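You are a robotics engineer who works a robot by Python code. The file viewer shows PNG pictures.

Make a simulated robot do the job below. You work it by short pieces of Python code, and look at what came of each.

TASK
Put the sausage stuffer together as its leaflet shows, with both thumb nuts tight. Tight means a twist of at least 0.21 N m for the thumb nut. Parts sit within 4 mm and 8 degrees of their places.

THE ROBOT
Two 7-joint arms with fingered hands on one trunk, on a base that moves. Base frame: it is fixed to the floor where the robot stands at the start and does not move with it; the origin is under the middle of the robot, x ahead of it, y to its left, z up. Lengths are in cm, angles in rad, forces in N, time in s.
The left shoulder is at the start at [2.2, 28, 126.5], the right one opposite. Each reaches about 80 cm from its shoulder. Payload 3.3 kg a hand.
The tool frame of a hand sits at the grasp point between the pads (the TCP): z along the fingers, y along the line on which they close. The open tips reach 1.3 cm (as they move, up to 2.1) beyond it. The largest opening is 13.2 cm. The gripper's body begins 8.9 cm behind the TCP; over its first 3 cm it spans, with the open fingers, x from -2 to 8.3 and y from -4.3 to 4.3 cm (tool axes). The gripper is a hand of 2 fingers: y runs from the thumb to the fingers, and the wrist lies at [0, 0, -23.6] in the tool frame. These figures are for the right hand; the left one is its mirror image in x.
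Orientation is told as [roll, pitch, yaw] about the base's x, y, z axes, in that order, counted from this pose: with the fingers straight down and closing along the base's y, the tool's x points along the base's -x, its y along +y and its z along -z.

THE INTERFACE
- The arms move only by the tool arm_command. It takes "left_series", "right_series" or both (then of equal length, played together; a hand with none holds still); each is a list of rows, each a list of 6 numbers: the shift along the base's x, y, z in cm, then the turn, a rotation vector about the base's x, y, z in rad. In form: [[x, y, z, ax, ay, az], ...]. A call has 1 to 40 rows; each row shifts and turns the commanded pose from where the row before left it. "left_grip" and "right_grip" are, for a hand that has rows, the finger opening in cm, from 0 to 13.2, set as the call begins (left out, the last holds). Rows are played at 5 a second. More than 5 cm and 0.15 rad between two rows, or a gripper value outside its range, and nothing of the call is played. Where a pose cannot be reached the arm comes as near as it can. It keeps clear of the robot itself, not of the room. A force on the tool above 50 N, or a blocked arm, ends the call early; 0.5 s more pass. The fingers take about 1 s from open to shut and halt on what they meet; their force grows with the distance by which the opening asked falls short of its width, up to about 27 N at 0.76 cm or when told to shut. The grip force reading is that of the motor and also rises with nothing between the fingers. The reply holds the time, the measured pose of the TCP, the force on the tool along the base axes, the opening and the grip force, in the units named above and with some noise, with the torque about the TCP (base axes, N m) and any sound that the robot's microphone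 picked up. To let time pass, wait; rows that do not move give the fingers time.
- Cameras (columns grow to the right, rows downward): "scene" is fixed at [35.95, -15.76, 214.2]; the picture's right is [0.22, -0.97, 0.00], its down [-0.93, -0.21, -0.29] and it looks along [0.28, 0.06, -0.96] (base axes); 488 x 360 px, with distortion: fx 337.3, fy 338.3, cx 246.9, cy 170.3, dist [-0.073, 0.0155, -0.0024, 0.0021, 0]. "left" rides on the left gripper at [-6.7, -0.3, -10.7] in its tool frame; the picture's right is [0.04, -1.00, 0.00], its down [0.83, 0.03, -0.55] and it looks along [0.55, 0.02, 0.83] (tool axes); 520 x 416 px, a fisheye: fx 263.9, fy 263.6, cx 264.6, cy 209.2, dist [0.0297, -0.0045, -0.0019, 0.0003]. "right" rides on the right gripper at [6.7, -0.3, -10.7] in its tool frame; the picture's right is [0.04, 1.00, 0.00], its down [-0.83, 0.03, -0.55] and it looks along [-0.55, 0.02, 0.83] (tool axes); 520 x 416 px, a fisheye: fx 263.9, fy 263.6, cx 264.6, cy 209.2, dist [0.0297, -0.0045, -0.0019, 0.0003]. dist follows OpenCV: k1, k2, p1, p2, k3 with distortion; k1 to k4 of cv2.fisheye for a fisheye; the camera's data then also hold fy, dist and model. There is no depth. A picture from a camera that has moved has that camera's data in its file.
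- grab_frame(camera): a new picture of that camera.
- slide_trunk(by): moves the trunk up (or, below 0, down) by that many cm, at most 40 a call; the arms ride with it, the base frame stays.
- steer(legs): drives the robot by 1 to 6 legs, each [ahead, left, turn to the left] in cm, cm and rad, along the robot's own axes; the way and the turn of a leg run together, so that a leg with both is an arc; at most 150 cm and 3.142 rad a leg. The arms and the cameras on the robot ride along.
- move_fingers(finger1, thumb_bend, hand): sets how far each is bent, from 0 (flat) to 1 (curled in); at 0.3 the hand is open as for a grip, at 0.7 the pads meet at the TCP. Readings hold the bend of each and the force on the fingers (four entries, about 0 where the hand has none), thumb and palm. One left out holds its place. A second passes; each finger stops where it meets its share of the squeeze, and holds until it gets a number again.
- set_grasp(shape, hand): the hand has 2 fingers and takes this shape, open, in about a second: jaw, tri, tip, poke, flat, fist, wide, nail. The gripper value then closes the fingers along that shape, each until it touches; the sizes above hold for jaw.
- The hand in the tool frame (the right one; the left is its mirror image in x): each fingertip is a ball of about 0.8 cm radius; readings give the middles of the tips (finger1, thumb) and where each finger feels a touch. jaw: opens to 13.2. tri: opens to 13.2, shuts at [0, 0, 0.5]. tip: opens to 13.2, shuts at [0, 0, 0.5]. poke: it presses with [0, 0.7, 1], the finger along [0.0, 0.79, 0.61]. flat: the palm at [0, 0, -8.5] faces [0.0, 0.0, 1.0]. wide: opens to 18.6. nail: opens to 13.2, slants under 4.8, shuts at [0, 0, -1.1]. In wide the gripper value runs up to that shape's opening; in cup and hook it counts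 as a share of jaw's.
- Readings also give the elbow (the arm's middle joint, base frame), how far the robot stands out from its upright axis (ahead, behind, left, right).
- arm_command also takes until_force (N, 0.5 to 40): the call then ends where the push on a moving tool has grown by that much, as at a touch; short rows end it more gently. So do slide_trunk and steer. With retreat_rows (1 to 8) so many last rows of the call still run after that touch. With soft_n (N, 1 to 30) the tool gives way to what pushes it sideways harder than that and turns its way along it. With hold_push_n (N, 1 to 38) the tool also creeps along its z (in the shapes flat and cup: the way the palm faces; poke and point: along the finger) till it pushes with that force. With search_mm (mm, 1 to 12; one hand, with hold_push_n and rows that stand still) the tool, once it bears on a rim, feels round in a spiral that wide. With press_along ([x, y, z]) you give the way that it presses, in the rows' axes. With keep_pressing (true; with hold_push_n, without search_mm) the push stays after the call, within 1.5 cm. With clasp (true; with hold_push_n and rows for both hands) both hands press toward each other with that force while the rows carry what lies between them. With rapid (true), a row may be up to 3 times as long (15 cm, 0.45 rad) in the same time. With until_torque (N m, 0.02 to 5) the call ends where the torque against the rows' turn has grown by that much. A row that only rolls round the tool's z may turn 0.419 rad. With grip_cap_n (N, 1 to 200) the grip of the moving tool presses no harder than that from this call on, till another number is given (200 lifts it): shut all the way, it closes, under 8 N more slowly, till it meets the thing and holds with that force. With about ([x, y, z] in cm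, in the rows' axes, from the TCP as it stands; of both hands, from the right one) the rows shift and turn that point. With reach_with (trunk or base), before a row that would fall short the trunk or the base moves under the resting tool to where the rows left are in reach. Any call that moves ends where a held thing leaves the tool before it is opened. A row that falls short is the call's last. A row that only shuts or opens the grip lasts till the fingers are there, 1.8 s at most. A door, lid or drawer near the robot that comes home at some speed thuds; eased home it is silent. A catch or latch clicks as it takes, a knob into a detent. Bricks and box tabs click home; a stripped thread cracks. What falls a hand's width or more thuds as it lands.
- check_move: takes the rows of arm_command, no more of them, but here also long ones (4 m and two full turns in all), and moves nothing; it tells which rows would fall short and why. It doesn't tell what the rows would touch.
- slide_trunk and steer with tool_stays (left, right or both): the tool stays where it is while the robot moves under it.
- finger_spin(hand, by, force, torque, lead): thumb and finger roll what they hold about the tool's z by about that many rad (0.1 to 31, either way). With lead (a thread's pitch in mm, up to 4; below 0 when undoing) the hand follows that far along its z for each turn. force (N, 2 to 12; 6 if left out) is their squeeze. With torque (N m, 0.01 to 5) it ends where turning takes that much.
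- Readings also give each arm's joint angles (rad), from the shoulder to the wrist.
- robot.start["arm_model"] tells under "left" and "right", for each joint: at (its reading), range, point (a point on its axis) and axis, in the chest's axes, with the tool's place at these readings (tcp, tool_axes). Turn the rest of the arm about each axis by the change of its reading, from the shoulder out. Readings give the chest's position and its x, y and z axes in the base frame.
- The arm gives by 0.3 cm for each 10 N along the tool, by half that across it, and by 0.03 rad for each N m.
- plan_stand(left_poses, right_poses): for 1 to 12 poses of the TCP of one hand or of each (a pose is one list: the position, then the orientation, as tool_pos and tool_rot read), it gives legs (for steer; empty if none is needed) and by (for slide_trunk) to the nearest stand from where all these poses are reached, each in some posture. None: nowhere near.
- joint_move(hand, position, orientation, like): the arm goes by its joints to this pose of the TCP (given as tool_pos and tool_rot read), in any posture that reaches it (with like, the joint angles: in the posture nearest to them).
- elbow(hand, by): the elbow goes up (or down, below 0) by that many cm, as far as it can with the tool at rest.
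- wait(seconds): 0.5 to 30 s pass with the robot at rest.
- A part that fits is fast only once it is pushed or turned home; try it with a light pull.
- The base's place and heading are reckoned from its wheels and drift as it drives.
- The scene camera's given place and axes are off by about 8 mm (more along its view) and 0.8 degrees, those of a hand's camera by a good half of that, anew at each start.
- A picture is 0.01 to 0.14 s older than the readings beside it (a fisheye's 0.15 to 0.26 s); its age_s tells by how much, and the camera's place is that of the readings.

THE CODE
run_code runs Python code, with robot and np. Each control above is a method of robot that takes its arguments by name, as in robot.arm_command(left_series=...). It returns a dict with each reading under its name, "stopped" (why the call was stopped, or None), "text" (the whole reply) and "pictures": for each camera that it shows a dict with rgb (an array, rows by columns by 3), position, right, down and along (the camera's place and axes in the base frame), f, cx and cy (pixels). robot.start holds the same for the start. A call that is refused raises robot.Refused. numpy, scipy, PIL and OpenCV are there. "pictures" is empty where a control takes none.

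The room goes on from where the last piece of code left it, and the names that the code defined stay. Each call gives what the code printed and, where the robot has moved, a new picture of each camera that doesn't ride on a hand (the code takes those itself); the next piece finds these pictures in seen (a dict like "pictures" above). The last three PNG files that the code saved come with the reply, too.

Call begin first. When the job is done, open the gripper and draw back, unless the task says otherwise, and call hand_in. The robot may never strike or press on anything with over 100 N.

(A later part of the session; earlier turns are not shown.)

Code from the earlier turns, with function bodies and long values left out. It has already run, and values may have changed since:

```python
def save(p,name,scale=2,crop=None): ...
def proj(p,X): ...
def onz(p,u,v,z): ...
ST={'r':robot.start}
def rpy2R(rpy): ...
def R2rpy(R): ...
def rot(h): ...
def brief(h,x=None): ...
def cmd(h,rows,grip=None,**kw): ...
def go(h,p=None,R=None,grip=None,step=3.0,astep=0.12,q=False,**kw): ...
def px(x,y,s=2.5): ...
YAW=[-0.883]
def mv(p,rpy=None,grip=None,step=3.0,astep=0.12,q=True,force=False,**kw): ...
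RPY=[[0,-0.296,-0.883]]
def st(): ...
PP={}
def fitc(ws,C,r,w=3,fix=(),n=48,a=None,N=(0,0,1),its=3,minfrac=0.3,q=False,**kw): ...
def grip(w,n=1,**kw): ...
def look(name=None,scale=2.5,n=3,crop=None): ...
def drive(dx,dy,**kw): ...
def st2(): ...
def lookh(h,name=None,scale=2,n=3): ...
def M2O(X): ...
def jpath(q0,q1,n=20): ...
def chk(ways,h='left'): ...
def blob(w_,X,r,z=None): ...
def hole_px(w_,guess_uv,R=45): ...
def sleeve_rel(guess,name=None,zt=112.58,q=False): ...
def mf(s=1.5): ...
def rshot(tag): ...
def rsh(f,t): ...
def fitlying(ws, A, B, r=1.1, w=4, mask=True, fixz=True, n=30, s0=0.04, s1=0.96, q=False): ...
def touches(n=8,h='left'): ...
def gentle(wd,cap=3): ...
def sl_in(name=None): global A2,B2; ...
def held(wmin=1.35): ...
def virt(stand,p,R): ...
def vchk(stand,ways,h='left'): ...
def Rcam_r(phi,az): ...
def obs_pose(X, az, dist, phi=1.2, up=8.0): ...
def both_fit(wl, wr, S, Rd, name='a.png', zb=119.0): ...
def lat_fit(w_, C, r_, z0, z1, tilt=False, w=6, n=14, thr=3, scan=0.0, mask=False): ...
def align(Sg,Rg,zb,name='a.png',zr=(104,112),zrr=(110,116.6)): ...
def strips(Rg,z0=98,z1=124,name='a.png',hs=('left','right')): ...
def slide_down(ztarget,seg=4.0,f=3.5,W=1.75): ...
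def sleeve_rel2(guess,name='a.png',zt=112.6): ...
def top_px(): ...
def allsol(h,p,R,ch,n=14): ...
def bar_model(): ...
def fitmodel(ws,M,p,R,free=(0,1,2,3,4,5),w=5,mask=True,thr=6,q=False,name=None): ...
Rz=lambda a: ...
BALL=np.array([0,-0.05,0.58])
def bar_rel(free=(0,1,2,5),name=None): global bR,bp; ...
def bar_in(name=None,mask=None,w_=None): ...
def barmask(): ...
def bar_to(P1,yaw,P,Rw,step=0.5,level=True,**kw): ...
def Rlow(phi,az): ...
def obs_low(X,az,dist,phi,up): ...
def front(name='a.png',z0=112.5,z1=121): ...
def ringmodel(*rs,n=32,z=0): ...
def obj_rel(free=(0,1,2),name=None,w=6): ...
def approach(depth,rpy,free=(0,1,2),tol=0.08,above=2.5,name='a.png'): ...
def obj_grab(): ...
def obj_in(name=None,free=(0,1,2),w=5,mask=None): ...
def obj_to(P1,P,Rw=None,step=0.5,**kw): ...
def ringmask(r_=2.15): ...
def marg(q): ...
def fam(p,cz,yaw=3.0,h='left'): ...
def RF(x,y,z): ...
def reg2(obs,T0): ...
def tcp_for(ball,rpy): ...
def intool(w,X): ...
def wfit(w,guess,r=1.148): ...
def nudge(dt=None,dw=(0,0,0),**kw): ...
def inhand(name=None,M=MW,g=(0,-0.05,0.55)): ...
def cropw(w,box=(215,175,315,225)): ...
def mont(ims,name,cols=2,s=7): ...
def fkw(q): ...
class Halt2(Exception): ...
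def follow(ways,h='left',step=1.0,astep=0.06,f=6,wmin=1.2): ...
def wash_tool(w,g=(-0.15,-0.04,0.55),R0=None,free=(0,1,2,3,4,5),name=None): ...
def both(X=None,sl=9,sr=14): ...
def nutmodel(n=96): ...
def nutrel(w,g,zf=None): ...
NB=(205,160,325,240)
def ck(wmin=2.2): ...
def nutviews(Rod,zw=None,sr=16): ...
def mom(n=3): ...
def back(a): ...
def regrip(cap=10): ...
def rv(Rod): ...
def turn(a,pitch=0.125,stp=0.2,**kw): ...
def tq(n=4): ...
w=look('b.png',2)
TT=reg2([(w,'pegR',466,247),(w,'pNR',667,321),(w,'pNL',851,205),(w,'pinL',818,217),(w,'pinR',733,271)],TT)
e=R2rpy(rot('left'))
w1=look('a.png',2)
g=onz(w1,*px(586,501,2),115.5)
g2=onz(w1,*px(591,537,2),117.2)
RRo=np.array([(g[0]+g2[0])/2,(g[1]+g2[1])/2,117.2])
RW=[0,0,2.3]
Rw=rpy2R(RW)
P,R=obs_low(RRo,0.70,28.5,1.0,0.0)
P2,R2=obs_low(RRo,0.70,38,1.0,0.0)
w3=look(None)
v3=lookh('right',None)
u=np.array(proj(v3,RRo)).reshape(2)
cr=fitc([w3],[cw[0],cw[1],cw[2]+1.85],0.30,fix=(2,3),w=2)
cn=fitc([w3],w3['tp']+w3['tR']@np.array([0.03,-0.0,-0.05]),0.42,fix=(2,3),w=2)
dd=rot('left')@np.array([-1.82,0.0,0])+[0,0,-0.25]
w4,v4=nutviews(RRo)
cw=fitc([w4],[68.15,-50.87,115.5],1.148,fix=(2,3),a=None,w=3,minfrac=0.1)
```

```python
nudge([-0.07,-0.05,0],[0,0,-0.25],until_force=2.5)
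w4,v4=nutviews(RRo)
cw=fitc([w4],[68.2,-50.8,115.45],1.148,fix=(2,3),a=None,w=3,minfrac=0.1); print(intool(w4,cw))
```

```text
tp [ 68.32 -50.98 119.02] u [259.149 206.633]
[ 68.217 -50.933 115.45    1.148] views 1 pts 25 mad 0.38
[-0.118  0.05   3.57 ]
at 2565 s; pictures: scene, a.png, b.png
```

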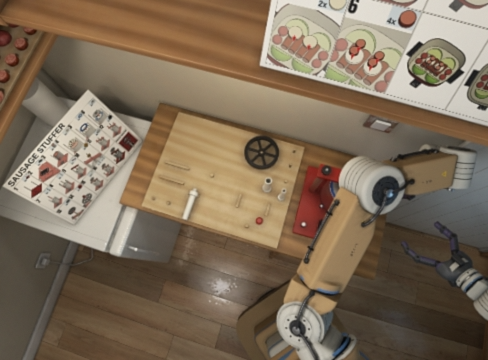

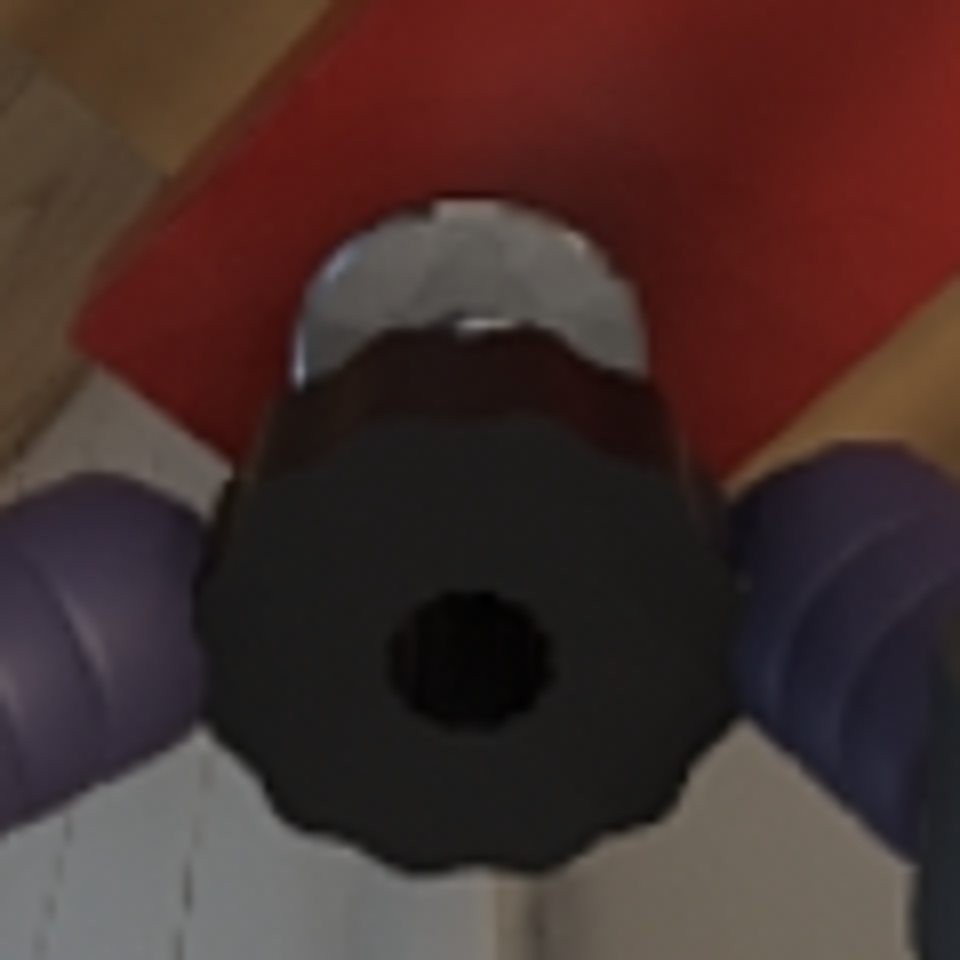

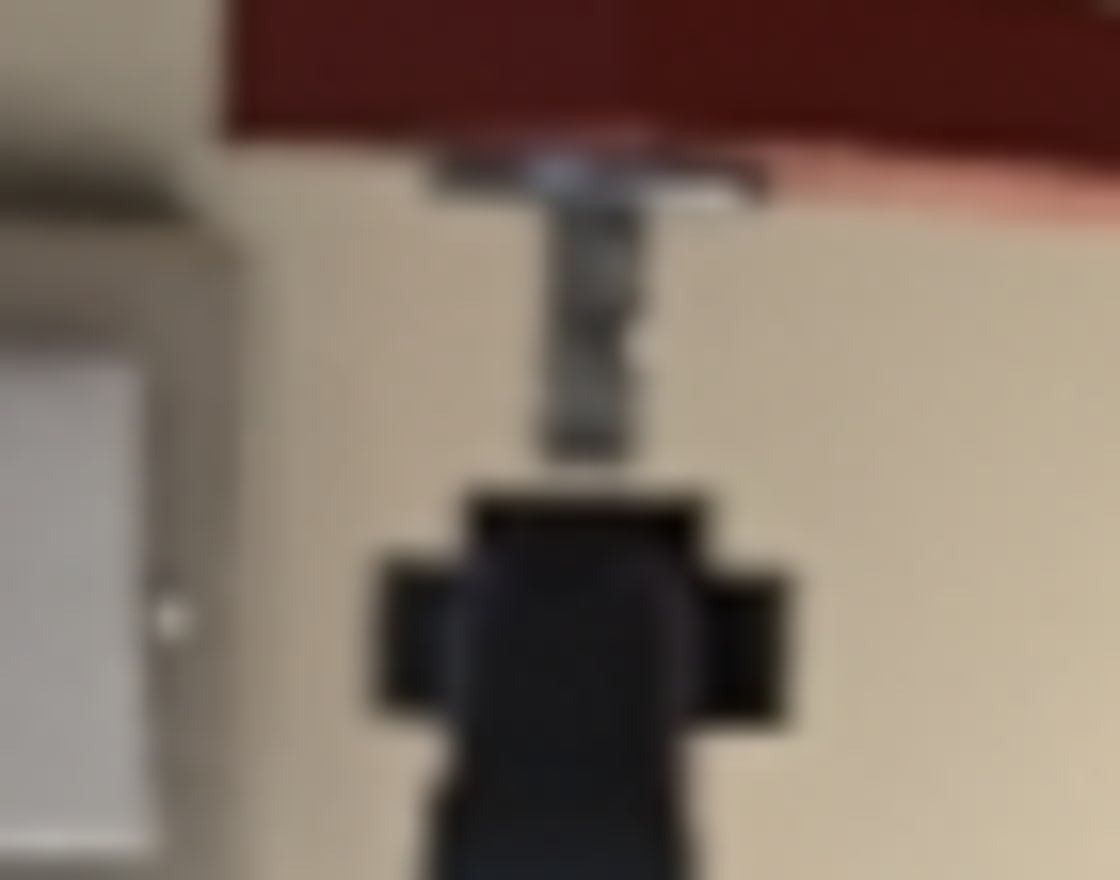

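```python
r=cmd('left',[[0,0,-0.08,0,0,0]]*24,until_force=2.5); brief('left')
touches(2)
w4,v4=nutviews(RRo)
```

```text
left t 2569.9 pos [68.14, -50.97, 117.44] rot [-0.001, 0.004, 2.299] F [0.0, -1.2, 0.7] M [-0.02, 0.01, -0.02] w 2.59 gf 6.8 stop: stopped in row 23 (left hand): the force on the tool changed by as much as was asked; the commanded pose now lies on the row's line, as far along as the tool got
touch [[-0.03, 1.39, 0.5], [-0.02, -1.5, 0.41]] tips [[-0.02, 1.96, 0.58], [0.01, -2.13, 0.41]] w 2.59 ff 6.5 6.3 F [0.39, -0.37, 0.35]
tp [ 68.14 -50.97 117.45] u [259.149 206.62 ]
at 2572 s; pictures: scene, a.png, b.png
```

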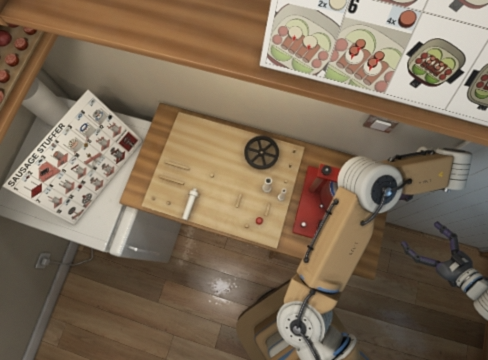

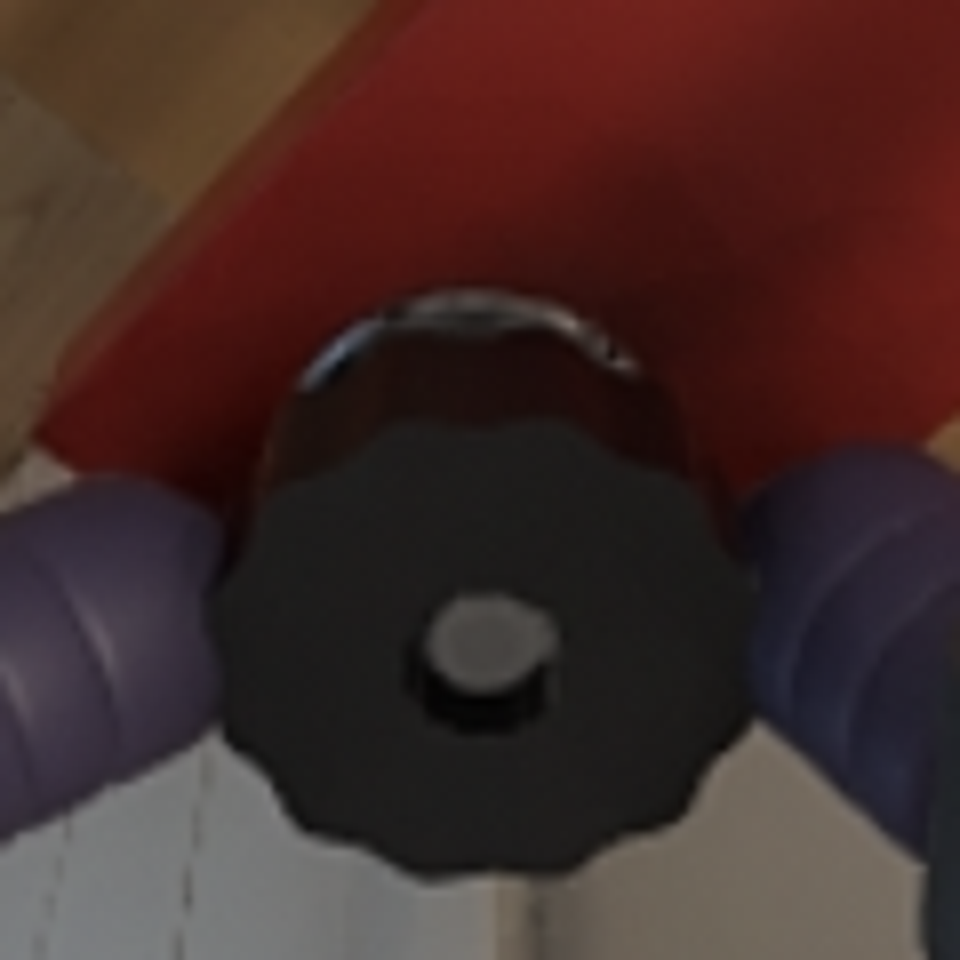

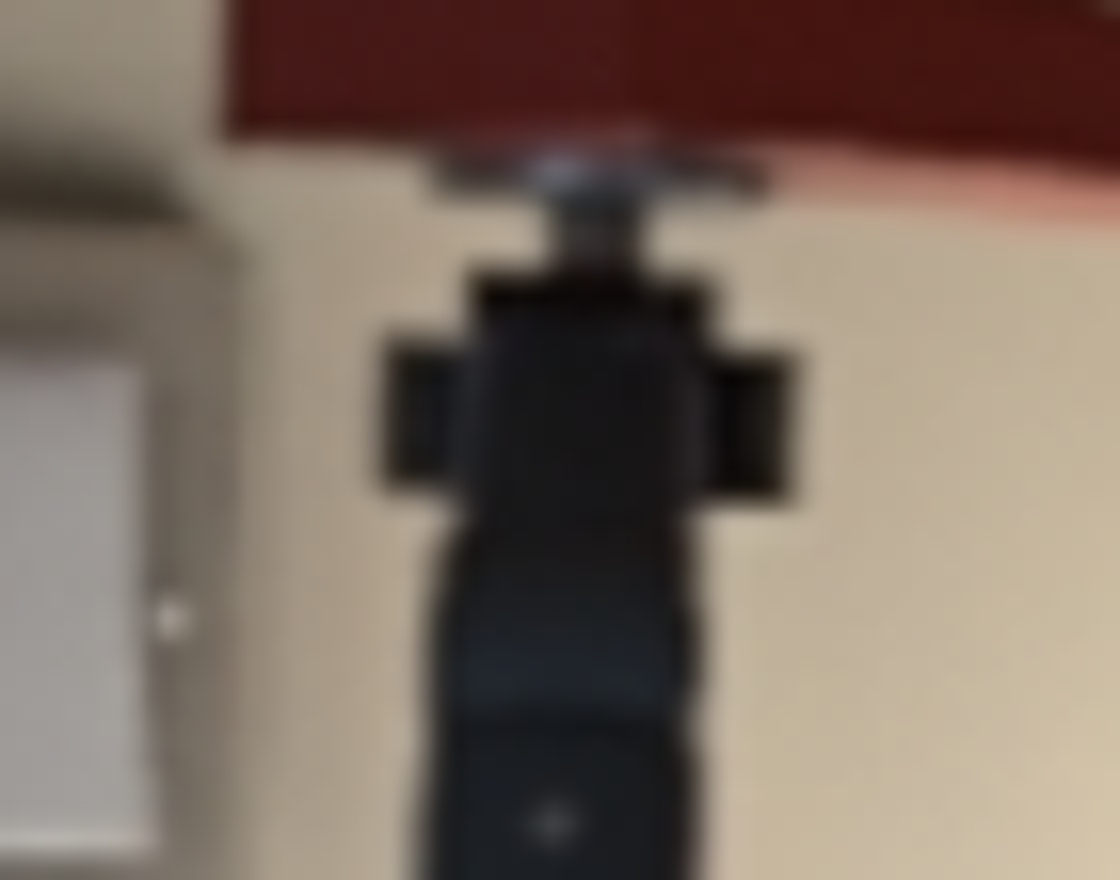

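```python
LR=[rv(RRo)]
nudge(None,[0,0,-0.03])
for i in range(4):
    r=turn(0.79,until_torque=0.12); print(mom(2))
    if r['stopped']: break
LR.append(rv(RRo)); mont(LR,'b.png',s=12)
mont([cropw(look(None),NB)],'a.png',cols=1,s=6)
```

```text
turn 0.79 pos [68.13, -50.94, 117.46] yaw 1.506 q7 -0.201 F [-0.7, 1.1, -1.2] M [-0.01, -0.01, 0.04] w 2.58 6.7 5.5 None []
(array([-1.18,  0.32, -0.88]), array([0.  , 0.01, 0.01]))
turn 0.79 pos [68.27, -50.86, 117.52] yaw 0.714 q7 -1.007 F [-0.7, 1.0, 1.5] M [0.01, 0.0, 0.03] w 2.63 7.1 5.5 None []
(array([-0.68,  1.14,  1.38]), array([ 0.005, -0.005,  0.05 ]))
turn 0.79 pos [68.25, -50.89, 117.48] yaw -0.07 q7 -1.777 F [1.8, 3.3, 2.5] M [0.03, 0.04, 0.05] w 2.61 8.0 4.9 None []
(array([1.77, 2.98, 2.1 ]), array([ 0.   , -0.005,  0.025]))
turn 0.79 pos [68.25, -50.87, 117.48] yaw -0.862 q7 -2.566 F [1.4, 0.9, 0.6] M [-0.03, -0.05, 0.02] w 2.6 7.7 5.0 None []
(array([1.92, 2.66, 1.57]), array([ 0.055, -0.025,  0.05 ]))
at 2583 s; pictures: scene, b.png, a.png
```

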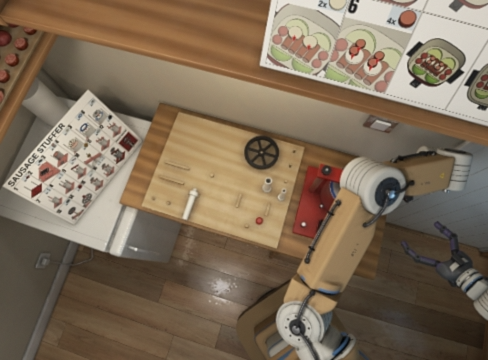

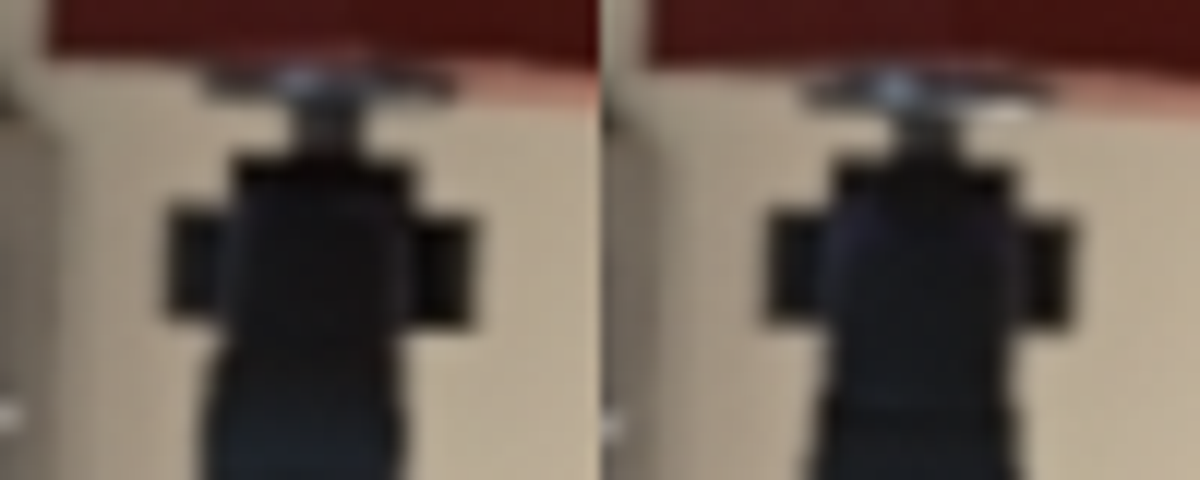

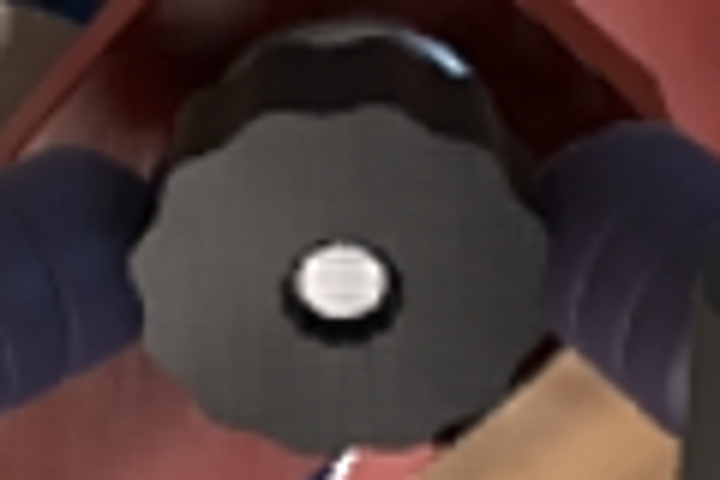

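```python
LR=[];LL=[]
for k in range(4):
    grip(3.9,3)
    if k==0: nudge(None,[0.04,0.05,-0.05],until_force=3)
    back(5.236+0.05); LR.append(rv(RRo)); regrip(10)
    r=turn(5.236+0.05,until_torque=0.13); LL.append(cropw(look(None),NB))
    if r['stopped']: break
print(mom(3))
mont(LL,'a.png',s=4); mont(LR,'b.png',s=10)
```

```text
regrip w 2.6 [8.7, 0.1, 0.1, 0.0, 8.2, 0.0] F [ 0.49 -0.1   0.07] M [ 0.01 -0.02  0.  ] [[0.02, 1.44, 0.49], [0.08, -1.42, 0.49]]
turn 5.286 pos [68.22, -50.93, 117.12] yaw -0.862 q7 -2.552 F [1.2, 0.3, 0.5] M [0.04, 0.01, 0.05] w 2.47 9.5 8.3 None []
regrip w 2.52 [8.2, 0.1, 0.1, 0.0, 9.2, 0.1] F [-1.02  0.2   0.19] M [-0.01 -0.01 -0.03] [[-0.04, 1.52, 0.49], [-0.05, -1.44, 0.54]]
turn 5.286 pos [68.16, -50.94, 117.06] yaw -0.866 q7 -2.564 F [1.1, -0.7, 0.3] M [-0.02, 0.0, 0.0] w 2.52 9.4 9.1 None []
regrip w 2.46 [8.9, 0.0, 0.0, 0.0, 9.4, 0.1] F [-0.36  0.42 -0.09] M [ 0.    0.   -0.01] [[0.01, 1.51, 0.48], [0.01, -1.39, 0.47]]
turn 5.286 pos [68.27, -50.89, 116.93] yaw -0.867 q7 -2.587 F [1.4, -0.9, -0.3] M [-0.02, -0.03, 0.02] w 2.42 9.3 9.7 None []
regrip w 2.42 [9.9, 0.0, 0.0, 0.0, 9.3, 0.0] F [0.66 0.71 0.25] M [ 0.   -0.03 -0.02] [[0.03, 1.54, 0.51], [0.02, -1.38, 0.36]]
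turn 5.286 pos [68.27, -50.89, 116.9] yaw -0.869 q7 -2.59 F [0.2, 0.4, -1.1] M [-0.02, 0.02, 0.04] w 2.31 9.8 9.6 None []
(array([-0.6 ,  0.14,  0.25]), array([ 0.017, -0.01 ,  0.04 ]))
at 2644 s; pictures: scene, a.png, b.png
```

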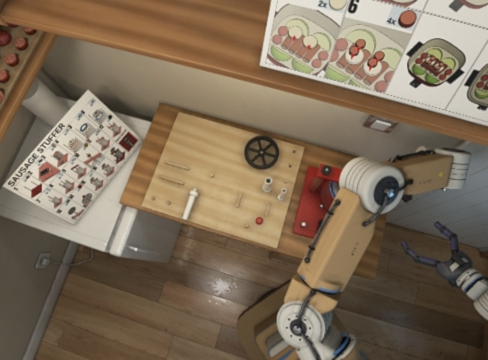

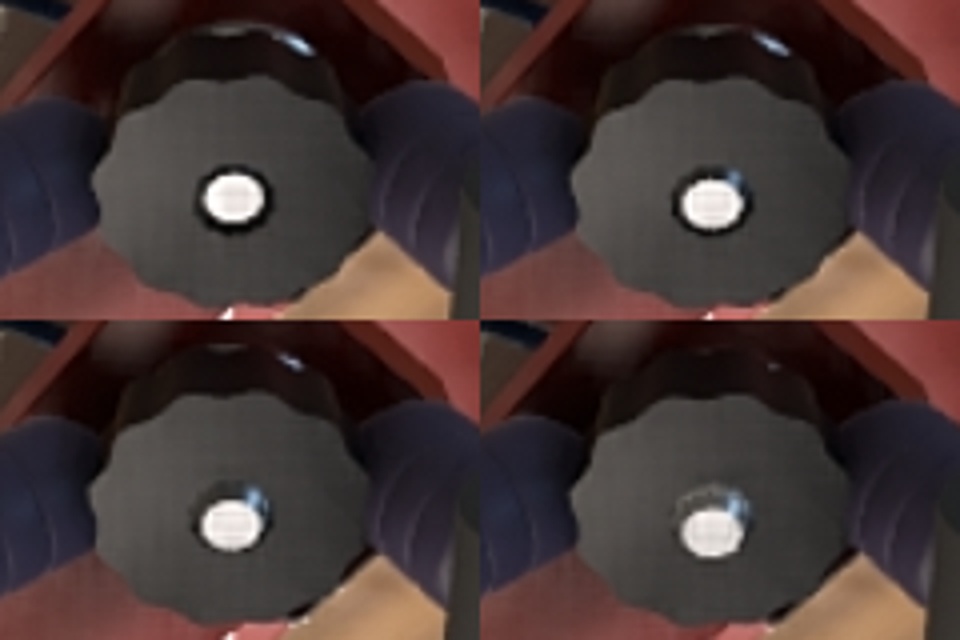

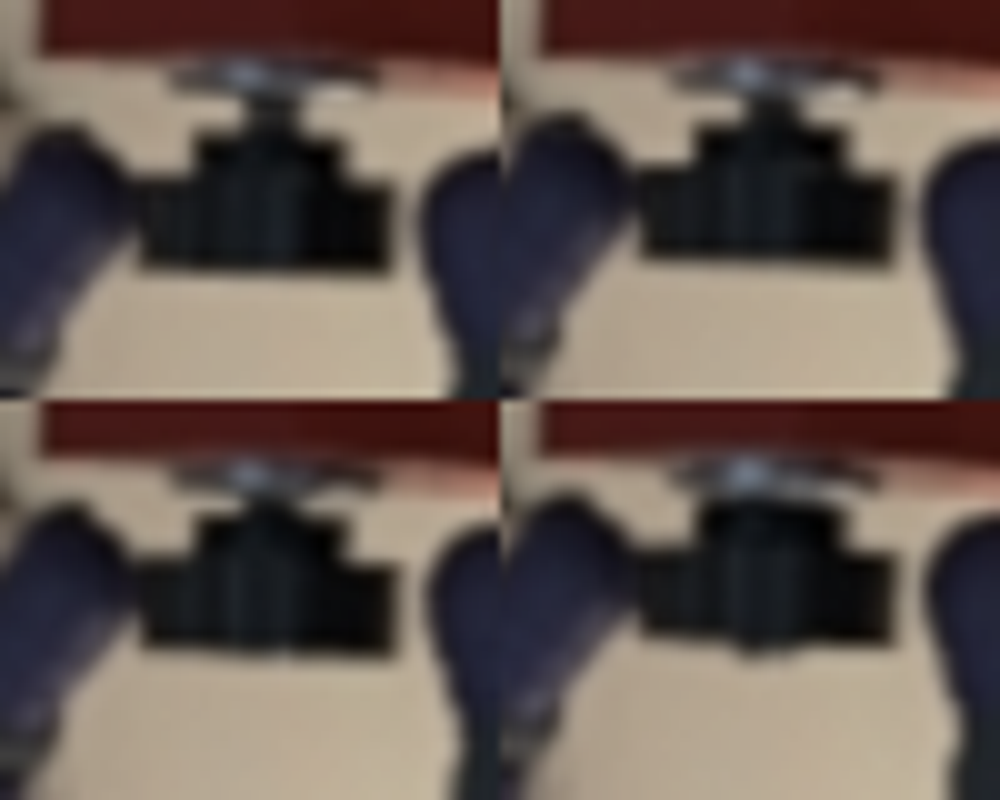

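```python
grip(3.9,3); back(4.712+0.05); regrip(10)
grip(0,3,grip_cap_n=18); grip(0,3,grip_cap_n=27)
print(ST['r']['left_finger forces'],tq(3))
LL=[cropw(look(None),NB)]; T=0
for i in range(26):
    a=0.2 if T<0.09 else (0.12 if T<0.27 else 0.07)
    r=turn(a,stp=0.04); F,T=tq(2 if T<0.2 else 4); print('   ',F,T)
    if i%3==2: LL.append(cropw(look(None),NB))
    if np.hypot(F[0],F[1])>3.5: nudge(None,[F[0]*0.015,F[1]*0.015,0])
    if T>0.315 or r['stopped']: break
LL.append(cropw(look(None),NB))
mont(LL,'a.png',cols=3,s=4)
```

```text
regrip w 2.55 [9.2, 0.0, 0.0, 0.1, 8.6, 0.0] F [0.49 0.18 0.16] M [ 0.01  0.   -0.01] [[-0.03, 1.53, 0.57], [-0.02, -1.46, 0.45]]
[24.1, 0.0, 0.0, 0.1, 23.9, 0.0] (array([ 0.24, -0.18, -0.23]), np.float64(-0.02))
turn 0.2 pos [68.18, -50.85, 116.8] yaw -2.588 q7 1.923 F [2.5, 0.0, -0.1] M [-0.01, -0.02, 0.02] w 2.4 24.6 24.2 None []
    [ 1.48  0.46 -0.04] 0.065
turn 0.2 pos [68.21, -50.84, 116.82] yaw -2.786 q7 1.737 F [-1.8, -0.3, 0.0] M [0.01, 0.0, 0.06] w 2.4 23.7 24.6 None []
    [-1.77 -0.22  0.07] 0.09
turn 0.12 pos [68.2, -50.82, 116.79] yaw -2.903 q7 1.63 F [-2.3, 0.7, 0.3] M [-0.03, -0.02, 0.09] w 2.4 24.3 25.3 None []
    [-1.76 -0.02 -0.3 ] 0.095
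turn 0.12 pos [68.2, -50.81, 116.79] yaw -3.029 q7 1.527 F [-0.6, -0.1, 0.1] M [-0.04, -0.01, 0.14] w 2.41 24.7 25.3 None []
    [-1.62  0.02  0.14] 0.06
turn 0.2 pos [68.18, -50.8, 116.8] yaw 3.059 q7 1.354 F [2.4, 0.3, -0.3] M [0.0, -0.02, 0.11] w 2.41 24.8 25.4 None []
    [ 2.15  0.22 -0.14] 0.14
turn 0.12 pos [68.18, -50.8, 116.83] yaw 2.937 q7 1.222 F [2.1, 1.2, -0.1] M [0.02, 0.03, 0.13] w 2.41 24.5 25.5 None []
    [2.2  0.6  0.01] 0.12
turn 0.12 pos [68.17, -50.84, 116.91] yaw 2.821 q7 1.11 F [-0.5, -0.1, -2.8] M [-0.04, 0.01, 0.15] w 2.4 25.1 24.4 None []
    [-2.03 -0.17 -1.88] 0.145
turn 0.12 pos [68.17, -50.84, 116.92] yaw 2.704 q7 1.0 F [0.5, 0.5, -3.4] M [-0.06, 0.01, 0.16] w 2.4 24.2 25.0 None []
    [ 0.69  0.87 -2.7 ] 0.15
turn 0.12 pos [68.16, -50.84, 116.93] yaw 2.582 q7 0.874 F [2.5, 1.3, -3.1] M [-0.01, -0.02, 0.21] w 2.4 23.9 25.5 None []
    [ 2.    1.44 -3.38] 0.175
turn 0.12 pos [68.18, -50.84, 116.93] yaw 2.461 q7 0.752 F [0.4, 1.1, -2.9] M [-0.02, -0.03, 0.21] w 2.4 24.3 25.2 None []
    [-0.65  0.34 -3.04] 0.21
turn 0.12 pos [68.19, -50.84, 116.94] yaw 2.342 q7 0.644 F [-0.2, 0.0, -3.7] M [-0.02, 0.0, 0.22] w 2.4 24.6 24.8 None []
    [-1.3   0.34 -2.84] 0.222
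turn 0.12 pos [68.18, -50.84, 116.9] yaw 2.224 q7 0.536 F [1.5, 1.3, -0.5] M [-0.02, -0.01, 0.25] w 2.4 24.4 26.4 None []
    [ 1.68  1.08 -0.08] 0.265
turn 0.12 pos [68.19, -50.85, 116.93] yaw 2.108 q7 0.407 F [0.5, 3.4, -1.4] M [0.0, 0.04, 0.27] w 2.4 24.6 26.5 None []
    [ 1.12  2.05 -2.3 ] 0.288
turn 0.07 pos [68.18, -50.84, 116.94] yaw 2.039 q7 0.337 F [1.5, 1.6, -2.3] M [0.0, 0.05, 0.35] w 2.4 24.1 27.0 None []
    [ 2.18  1.76 -2.78] 0.293
turn 0.07 pos [68.19, -50.84, 116.92] yaw 1.966 q7 0.272 F [0.8, 1.3, -0.6] M [-0.01, 0.0, 0.29] w 2.4 25.2 26.9 None []
    [ 0.04  0.32 -0.13] 0.3
turn 0.07 pos [68.2, -50.83, 116.94] yaw 1.897 q7 0.204 F [1.5, 0.4, -2.8] M [-0.03, 0.02, 0.34] w 2.4 25.5 26.7 None []
    [ 1.41  0.54 -2.21] 0.312
turn 0.07 pos [68.19, -50.83, 116.94] yaw 1.825 q7 0.12 F [2.5, 0.3, -1.5] M [0.04, 0.02, 0.29] w 2.4 25.0 27.7 None []
    [ 2.38  0.86 -0.37] 0.35
at 2699 s; pictures: scene, a.png
```

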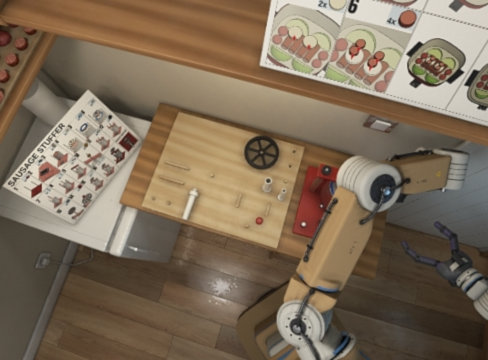

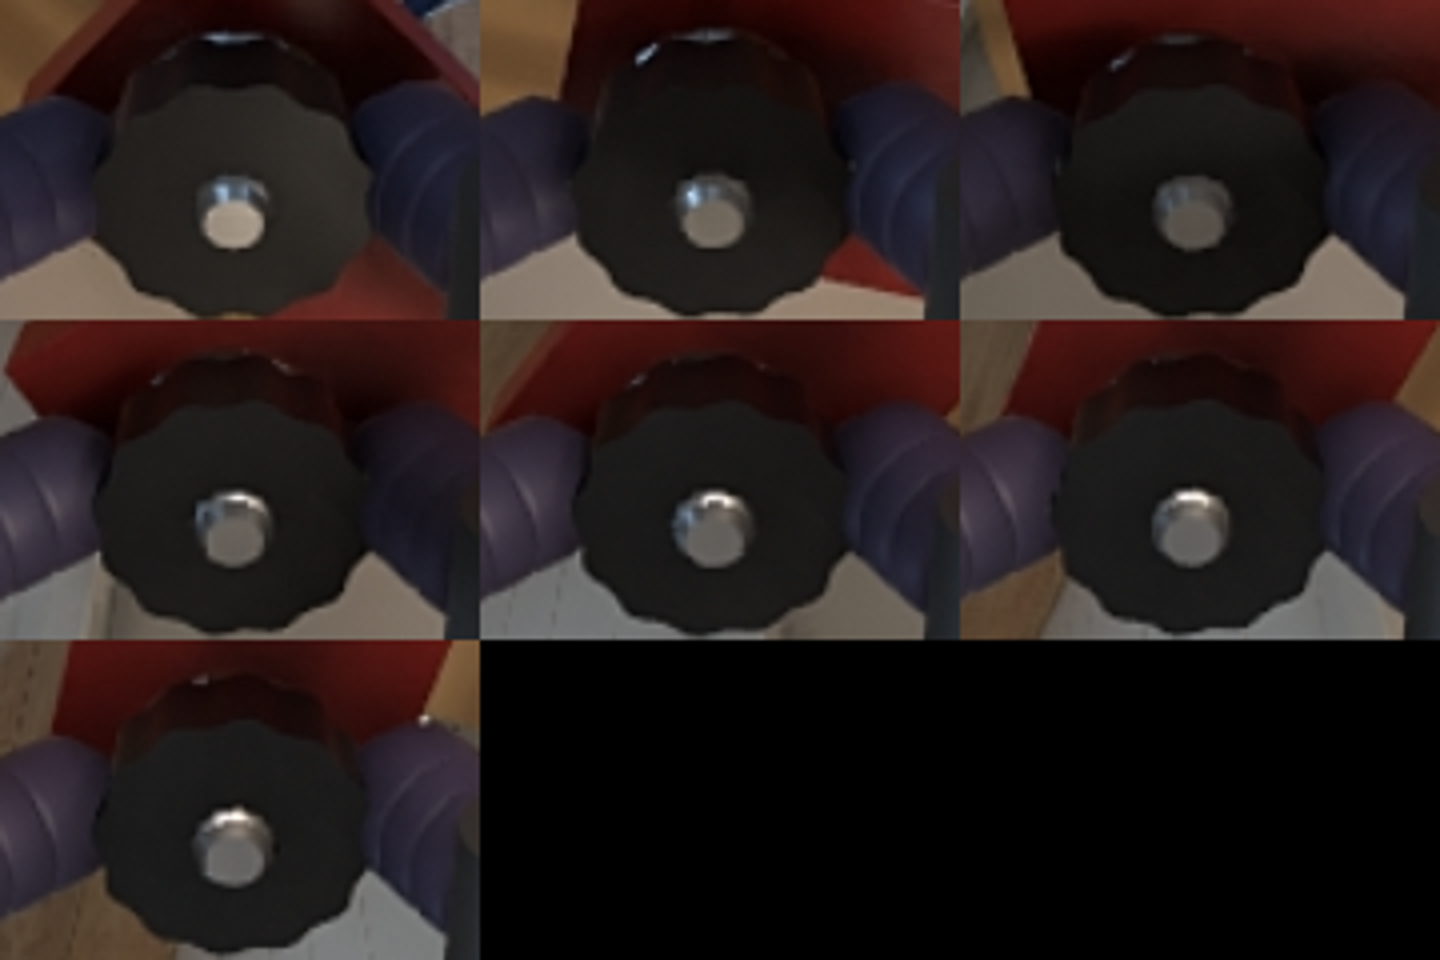

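```python
grip(0,2,grip_cap_n=12); grip(3.9,4,grip_cap_n=7)
print(tq(3))
cmd('left',[[0,0,0.5,0,0,0]]*5,until_force=4)
e=R2rpy(rot('left')); YAW[0]=e[2]; RPY[0]=[e[0],e[1],YAW[0]]
mv([62,-50.8,119.5],[0,0,2.3],until_force=6)
v=lookh('right',None); save(v,'a.png',5,crop=(200,150,440,290))
go('right',P2,R2); go('right',RF(45,-18,114),rpy2R([0,-0.9,0.0]))
w=look('b.png',2)
```

```text
(array([0.19, 0.03, 0.1 ]), np.float64(0.0))
right t 2710.1 pos [48.59, -67.07, 117.32] rot [0.003, -1.0, 0.699] F [1.1, -0.7, -0.8] M [0.0, -0.02, -0.02] w 10.03 gf 0.0 stop: None
right t 2713.4 pos [27.7, -90.84, 114.06] rot [-0.002, -0.902, 0.003] F [-0.1, 0.5, 1.1] M [-0.01, 0.0, -0.02] w 10.03 gf 0.0 stop: None
at 2714 s; pictures: scene, a.png, b.png
```

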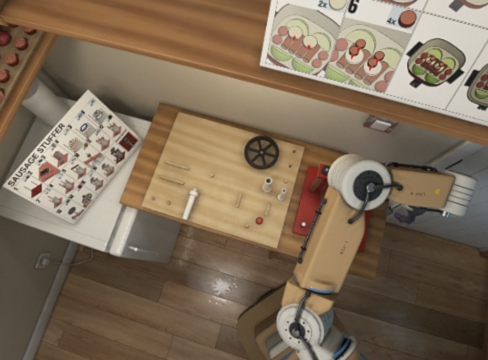

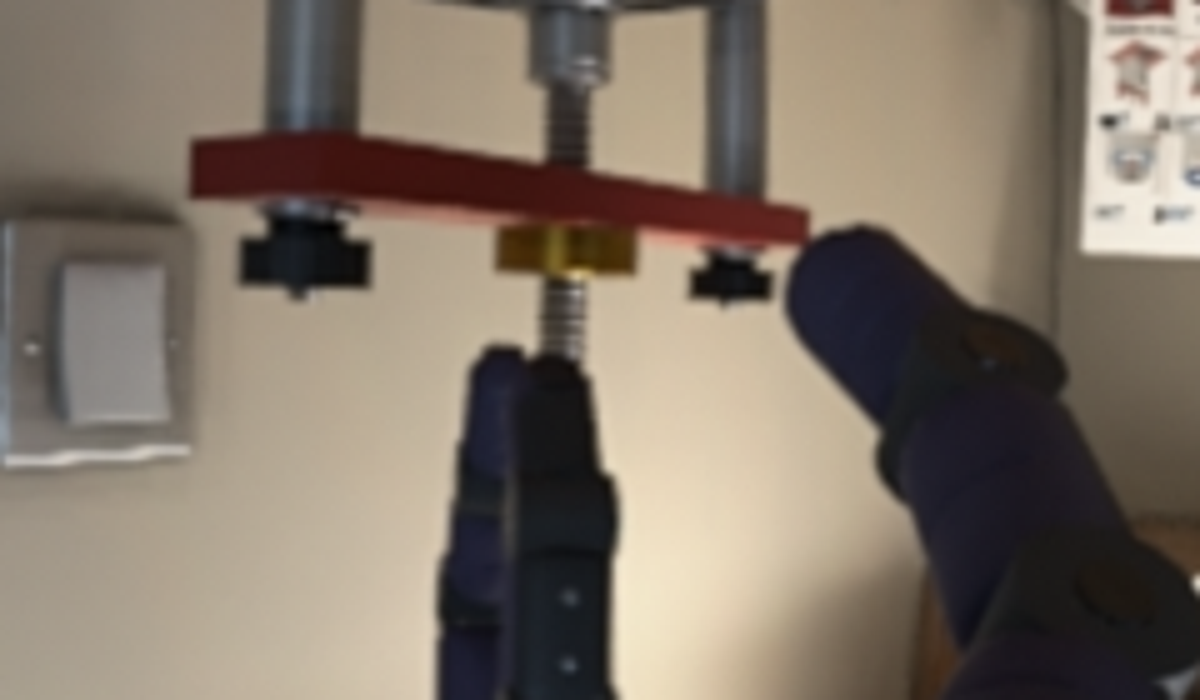

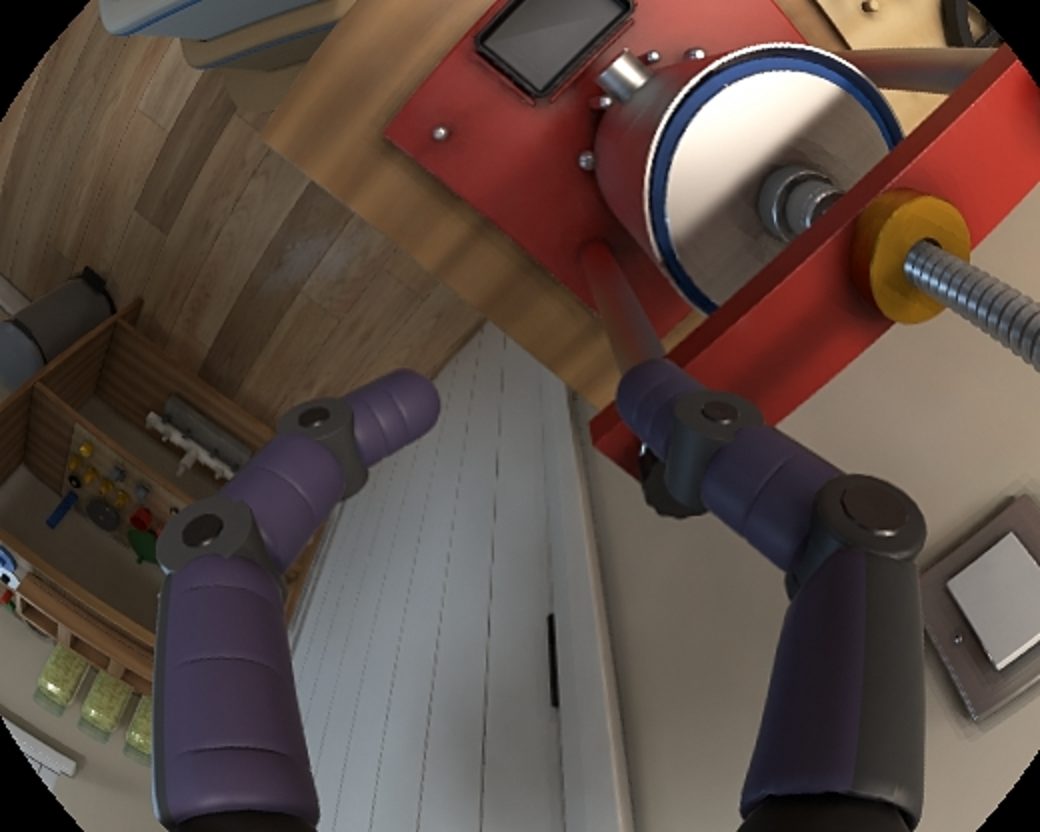

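```python
mv([59.5,-50.8,119.0],[0,0,2.75],until_force=6)
drive(1.0,19.5,until_force=10)
e=R2rpy(rot('left')); YAW[0]=e[2]%(2*np.pi); RPY[0]=[e[0],e[1],YAW[0]]
w=look('a.png',2); st2()
```

```text
drive None [9.17, -26.78, -0.769]
left t 2721.0 pos [60.57, -30.91, 118.9] rot [0.004, 0.002, 2.752] F [-0.1, -0.7, -0.1] M [-0.03, -0.02, -0.01] w 3.74 gf 0.1 stop: None
left q [2.169, 0.702, -2.159, 1.768, -1.304, 0.398, 1.368] elbow [56.95, -10.45, 152.66] chest [9.31, -27.2, 140.68]
right t 2721.0 pos [28.61, -71.08, 114.05] rot [-0.003, -0.902, 0.001] F [0.0, 0.5, 0.9] M [0.03, -0.01, -0.01] w 10.03 gf 0.0 stop: None
right q [0.674, 0.925, -0.689, 2.128, -0.935, -0.426, -0.145] elbow [-15.07, -73.61, 127.37] chest [9.31, -27.2, 140.68]
at 2721 s; pictures: scene, a.png
```

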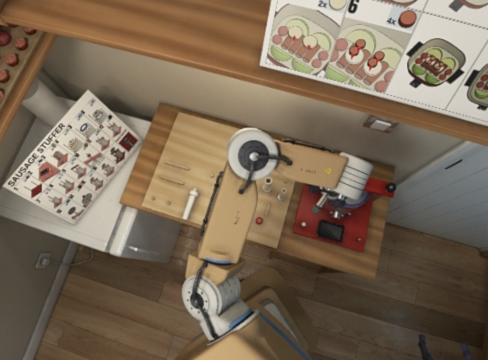

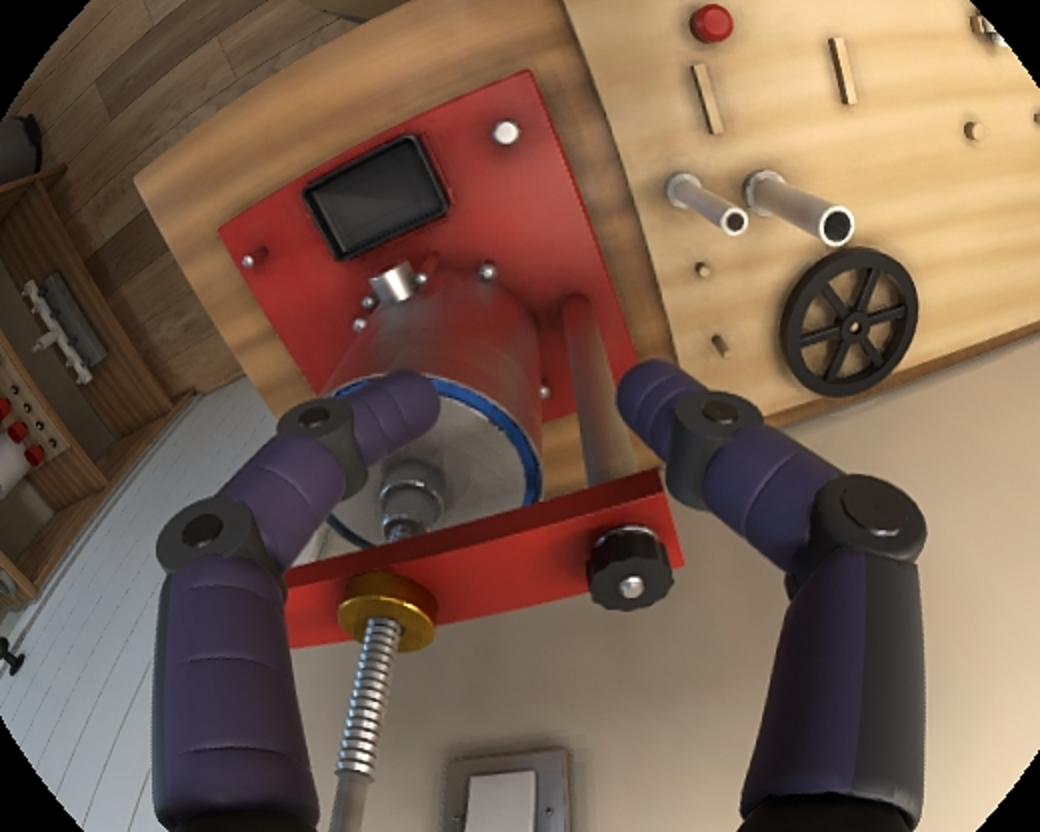

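```python
TT=reg2([(w,'pegL',506,132),(w,'pegR',248,262),(w,'thin',734,221),(w,'thick',837,226),(w,'RL',633,589)],TT)
RL=M2O(PP['RL']); print(RL)
RW=[0,0,2.48]
mv([RL[0],RL[1],119.1],RW,step=1.2,until_force=5,grip=4.0)
wb=look(None)
c=fitc([wb],RL,0.30,fix=(2,3),w=4); print(c[:3]-(wb['tp']+wb['tR']@np.array(BALL)))
rel=c[:3]-(wb['tp']+wb['tR']@np.array(BALL))
cmd('left',[[rel[0]/4,rel[1]/4,(116.98-wb['tp'][2])/4,0,0,0]]*4+[[0]*6],until_force=2.5); brief('left')
wc=look(None); save(wc,'a.png',8,crop=(205,125,325,245))
c=fitc([wc],c[:3],0.30,fix=(2,3),w=3); print(c[:3]-(wc['tp']+wc['tR']@np.array(BALL)))
```

```text
T [-1.778  0.362  0.013  0.099] res [-2.2 -0.8 -0.7  0.9  0.7  2.1  0.5  0.4  0.1 -1.8]
[ 69.036 -30.991 117.3  ]
[ 69.064 -30.968 117.3     0.3  ] views 1 pts 30 mad 0.24
[ 0.063 -0.036 -1.289]
left t 2727.2 pos [69.34, -30.97, 116.84] rot [0.001, 0.001, 2.481] F [-0.7, -0.2, 0.2] M [0.01, 0.02, 0.04] w 3.86 gf 0.0 stop: None
[ 69.137 -31.03  117.3     0.3  ] views 1 pts 26 mad 0.32
[-0.234 -0.089  1.021]
at 2728 s; pictures: scene, a.png
```

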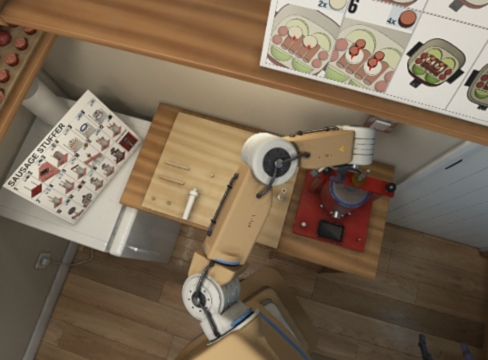

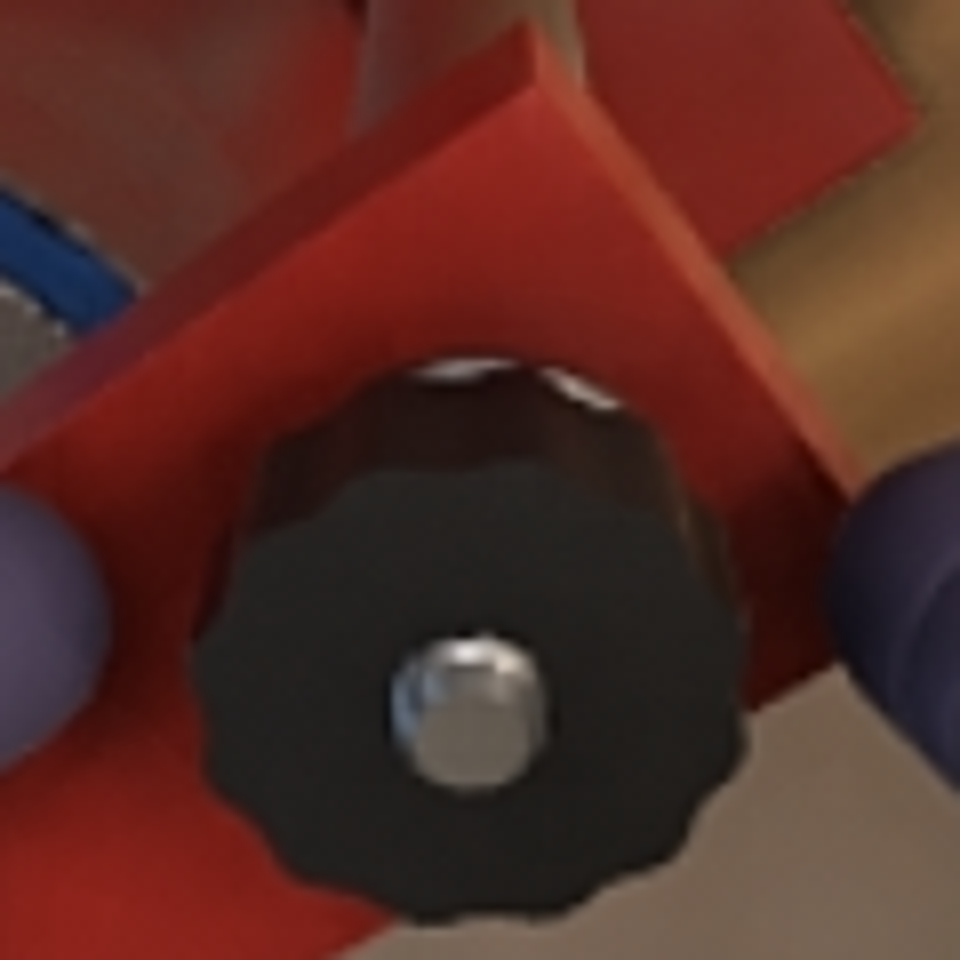

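```python
nudge([0.05,0,0],[0,0,0.18])
regrip(8); touches(2)
grip(0,3,grip_cap_n=16); F,T=tq(2); print(F,T)
if np.hypot(F[0],F[1])>2.5: nudge(None,[F[0]*0.015,F[1]*0.015,0])
grip(0,3,grip_cap_n=27); print(tq(2))
LL=[cropw(look(None),NB)]
for i in range(10):
    r=turn(0.03,stp=0.015); F,T=tq(4); print('   ',F,T)
    if T>0.29 or r['stopped']: break
LL.append(cropw(look(None),NB))
mont(LL,'a.png',s=6)
```

```text
regrip w 2.46 [6.7, 0.0, 0.0, 0.1, 7.5, 0.0] F [ 0.26  0.17 -0.04] M [ 0.   -0.01  0.02] [[0.02, 1.4, 0.45], [0.01, -1.56, 0.52]]
touch [[-0.02, 1.38, 0.48], [0.03, -1.44, 0.54]] tips [[0.01, 2.04, 0.48], [-0.06, -2.02, 0.43]] w 2.46 ff 6.8 7.6 F [0.42, 0.73, 0.32]
[ 1.08  0.72 -0.23] 0.0
(array([ 1.1 ,  1.46, -0.78]), np.float64(0.015))
turn 0.03 pos [69.25, -31.01, 116.84] yaw 2.452 q7 0.716 F [1.0, 1.5, -1.3] M [-0.02, -0.01, 0.09] w 2.42 23.6 25.4 None []
    [ 1.23  1.34 -0.98] 0.115
turn 0.03 pos [69.25, -31.01, 116.84] yaw 2.429 q7 0.689 F [2.1, 1.6, -0.7] M [0.01, 0.0, 0.19] w 2.42 23.9 25.7 None []
    [ 0.95  1.42 -0.95] 0.165
turn 0.03 pos [69.25, -31.01, 116.84] yaw 2.395 q7 0.661 F [1.6, 1.1, 0.1] M [0.0, 0.0, 0.22] w 2.42 24.5 26.1 None []
    [ 0.86  1.54 -0.11] 0.235
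turn 0.03 pos [69.25, -31.01, 116.84] yaw 2.374 q7 0.639 F [2.0, 0.9, 0.2] M [0.02, 0.04, 0.28] w 2.42 25.0 26.6 None []
    [0.76 1.53 0.04] 0.3
at 2749 s; pictures: scene, a.png
```

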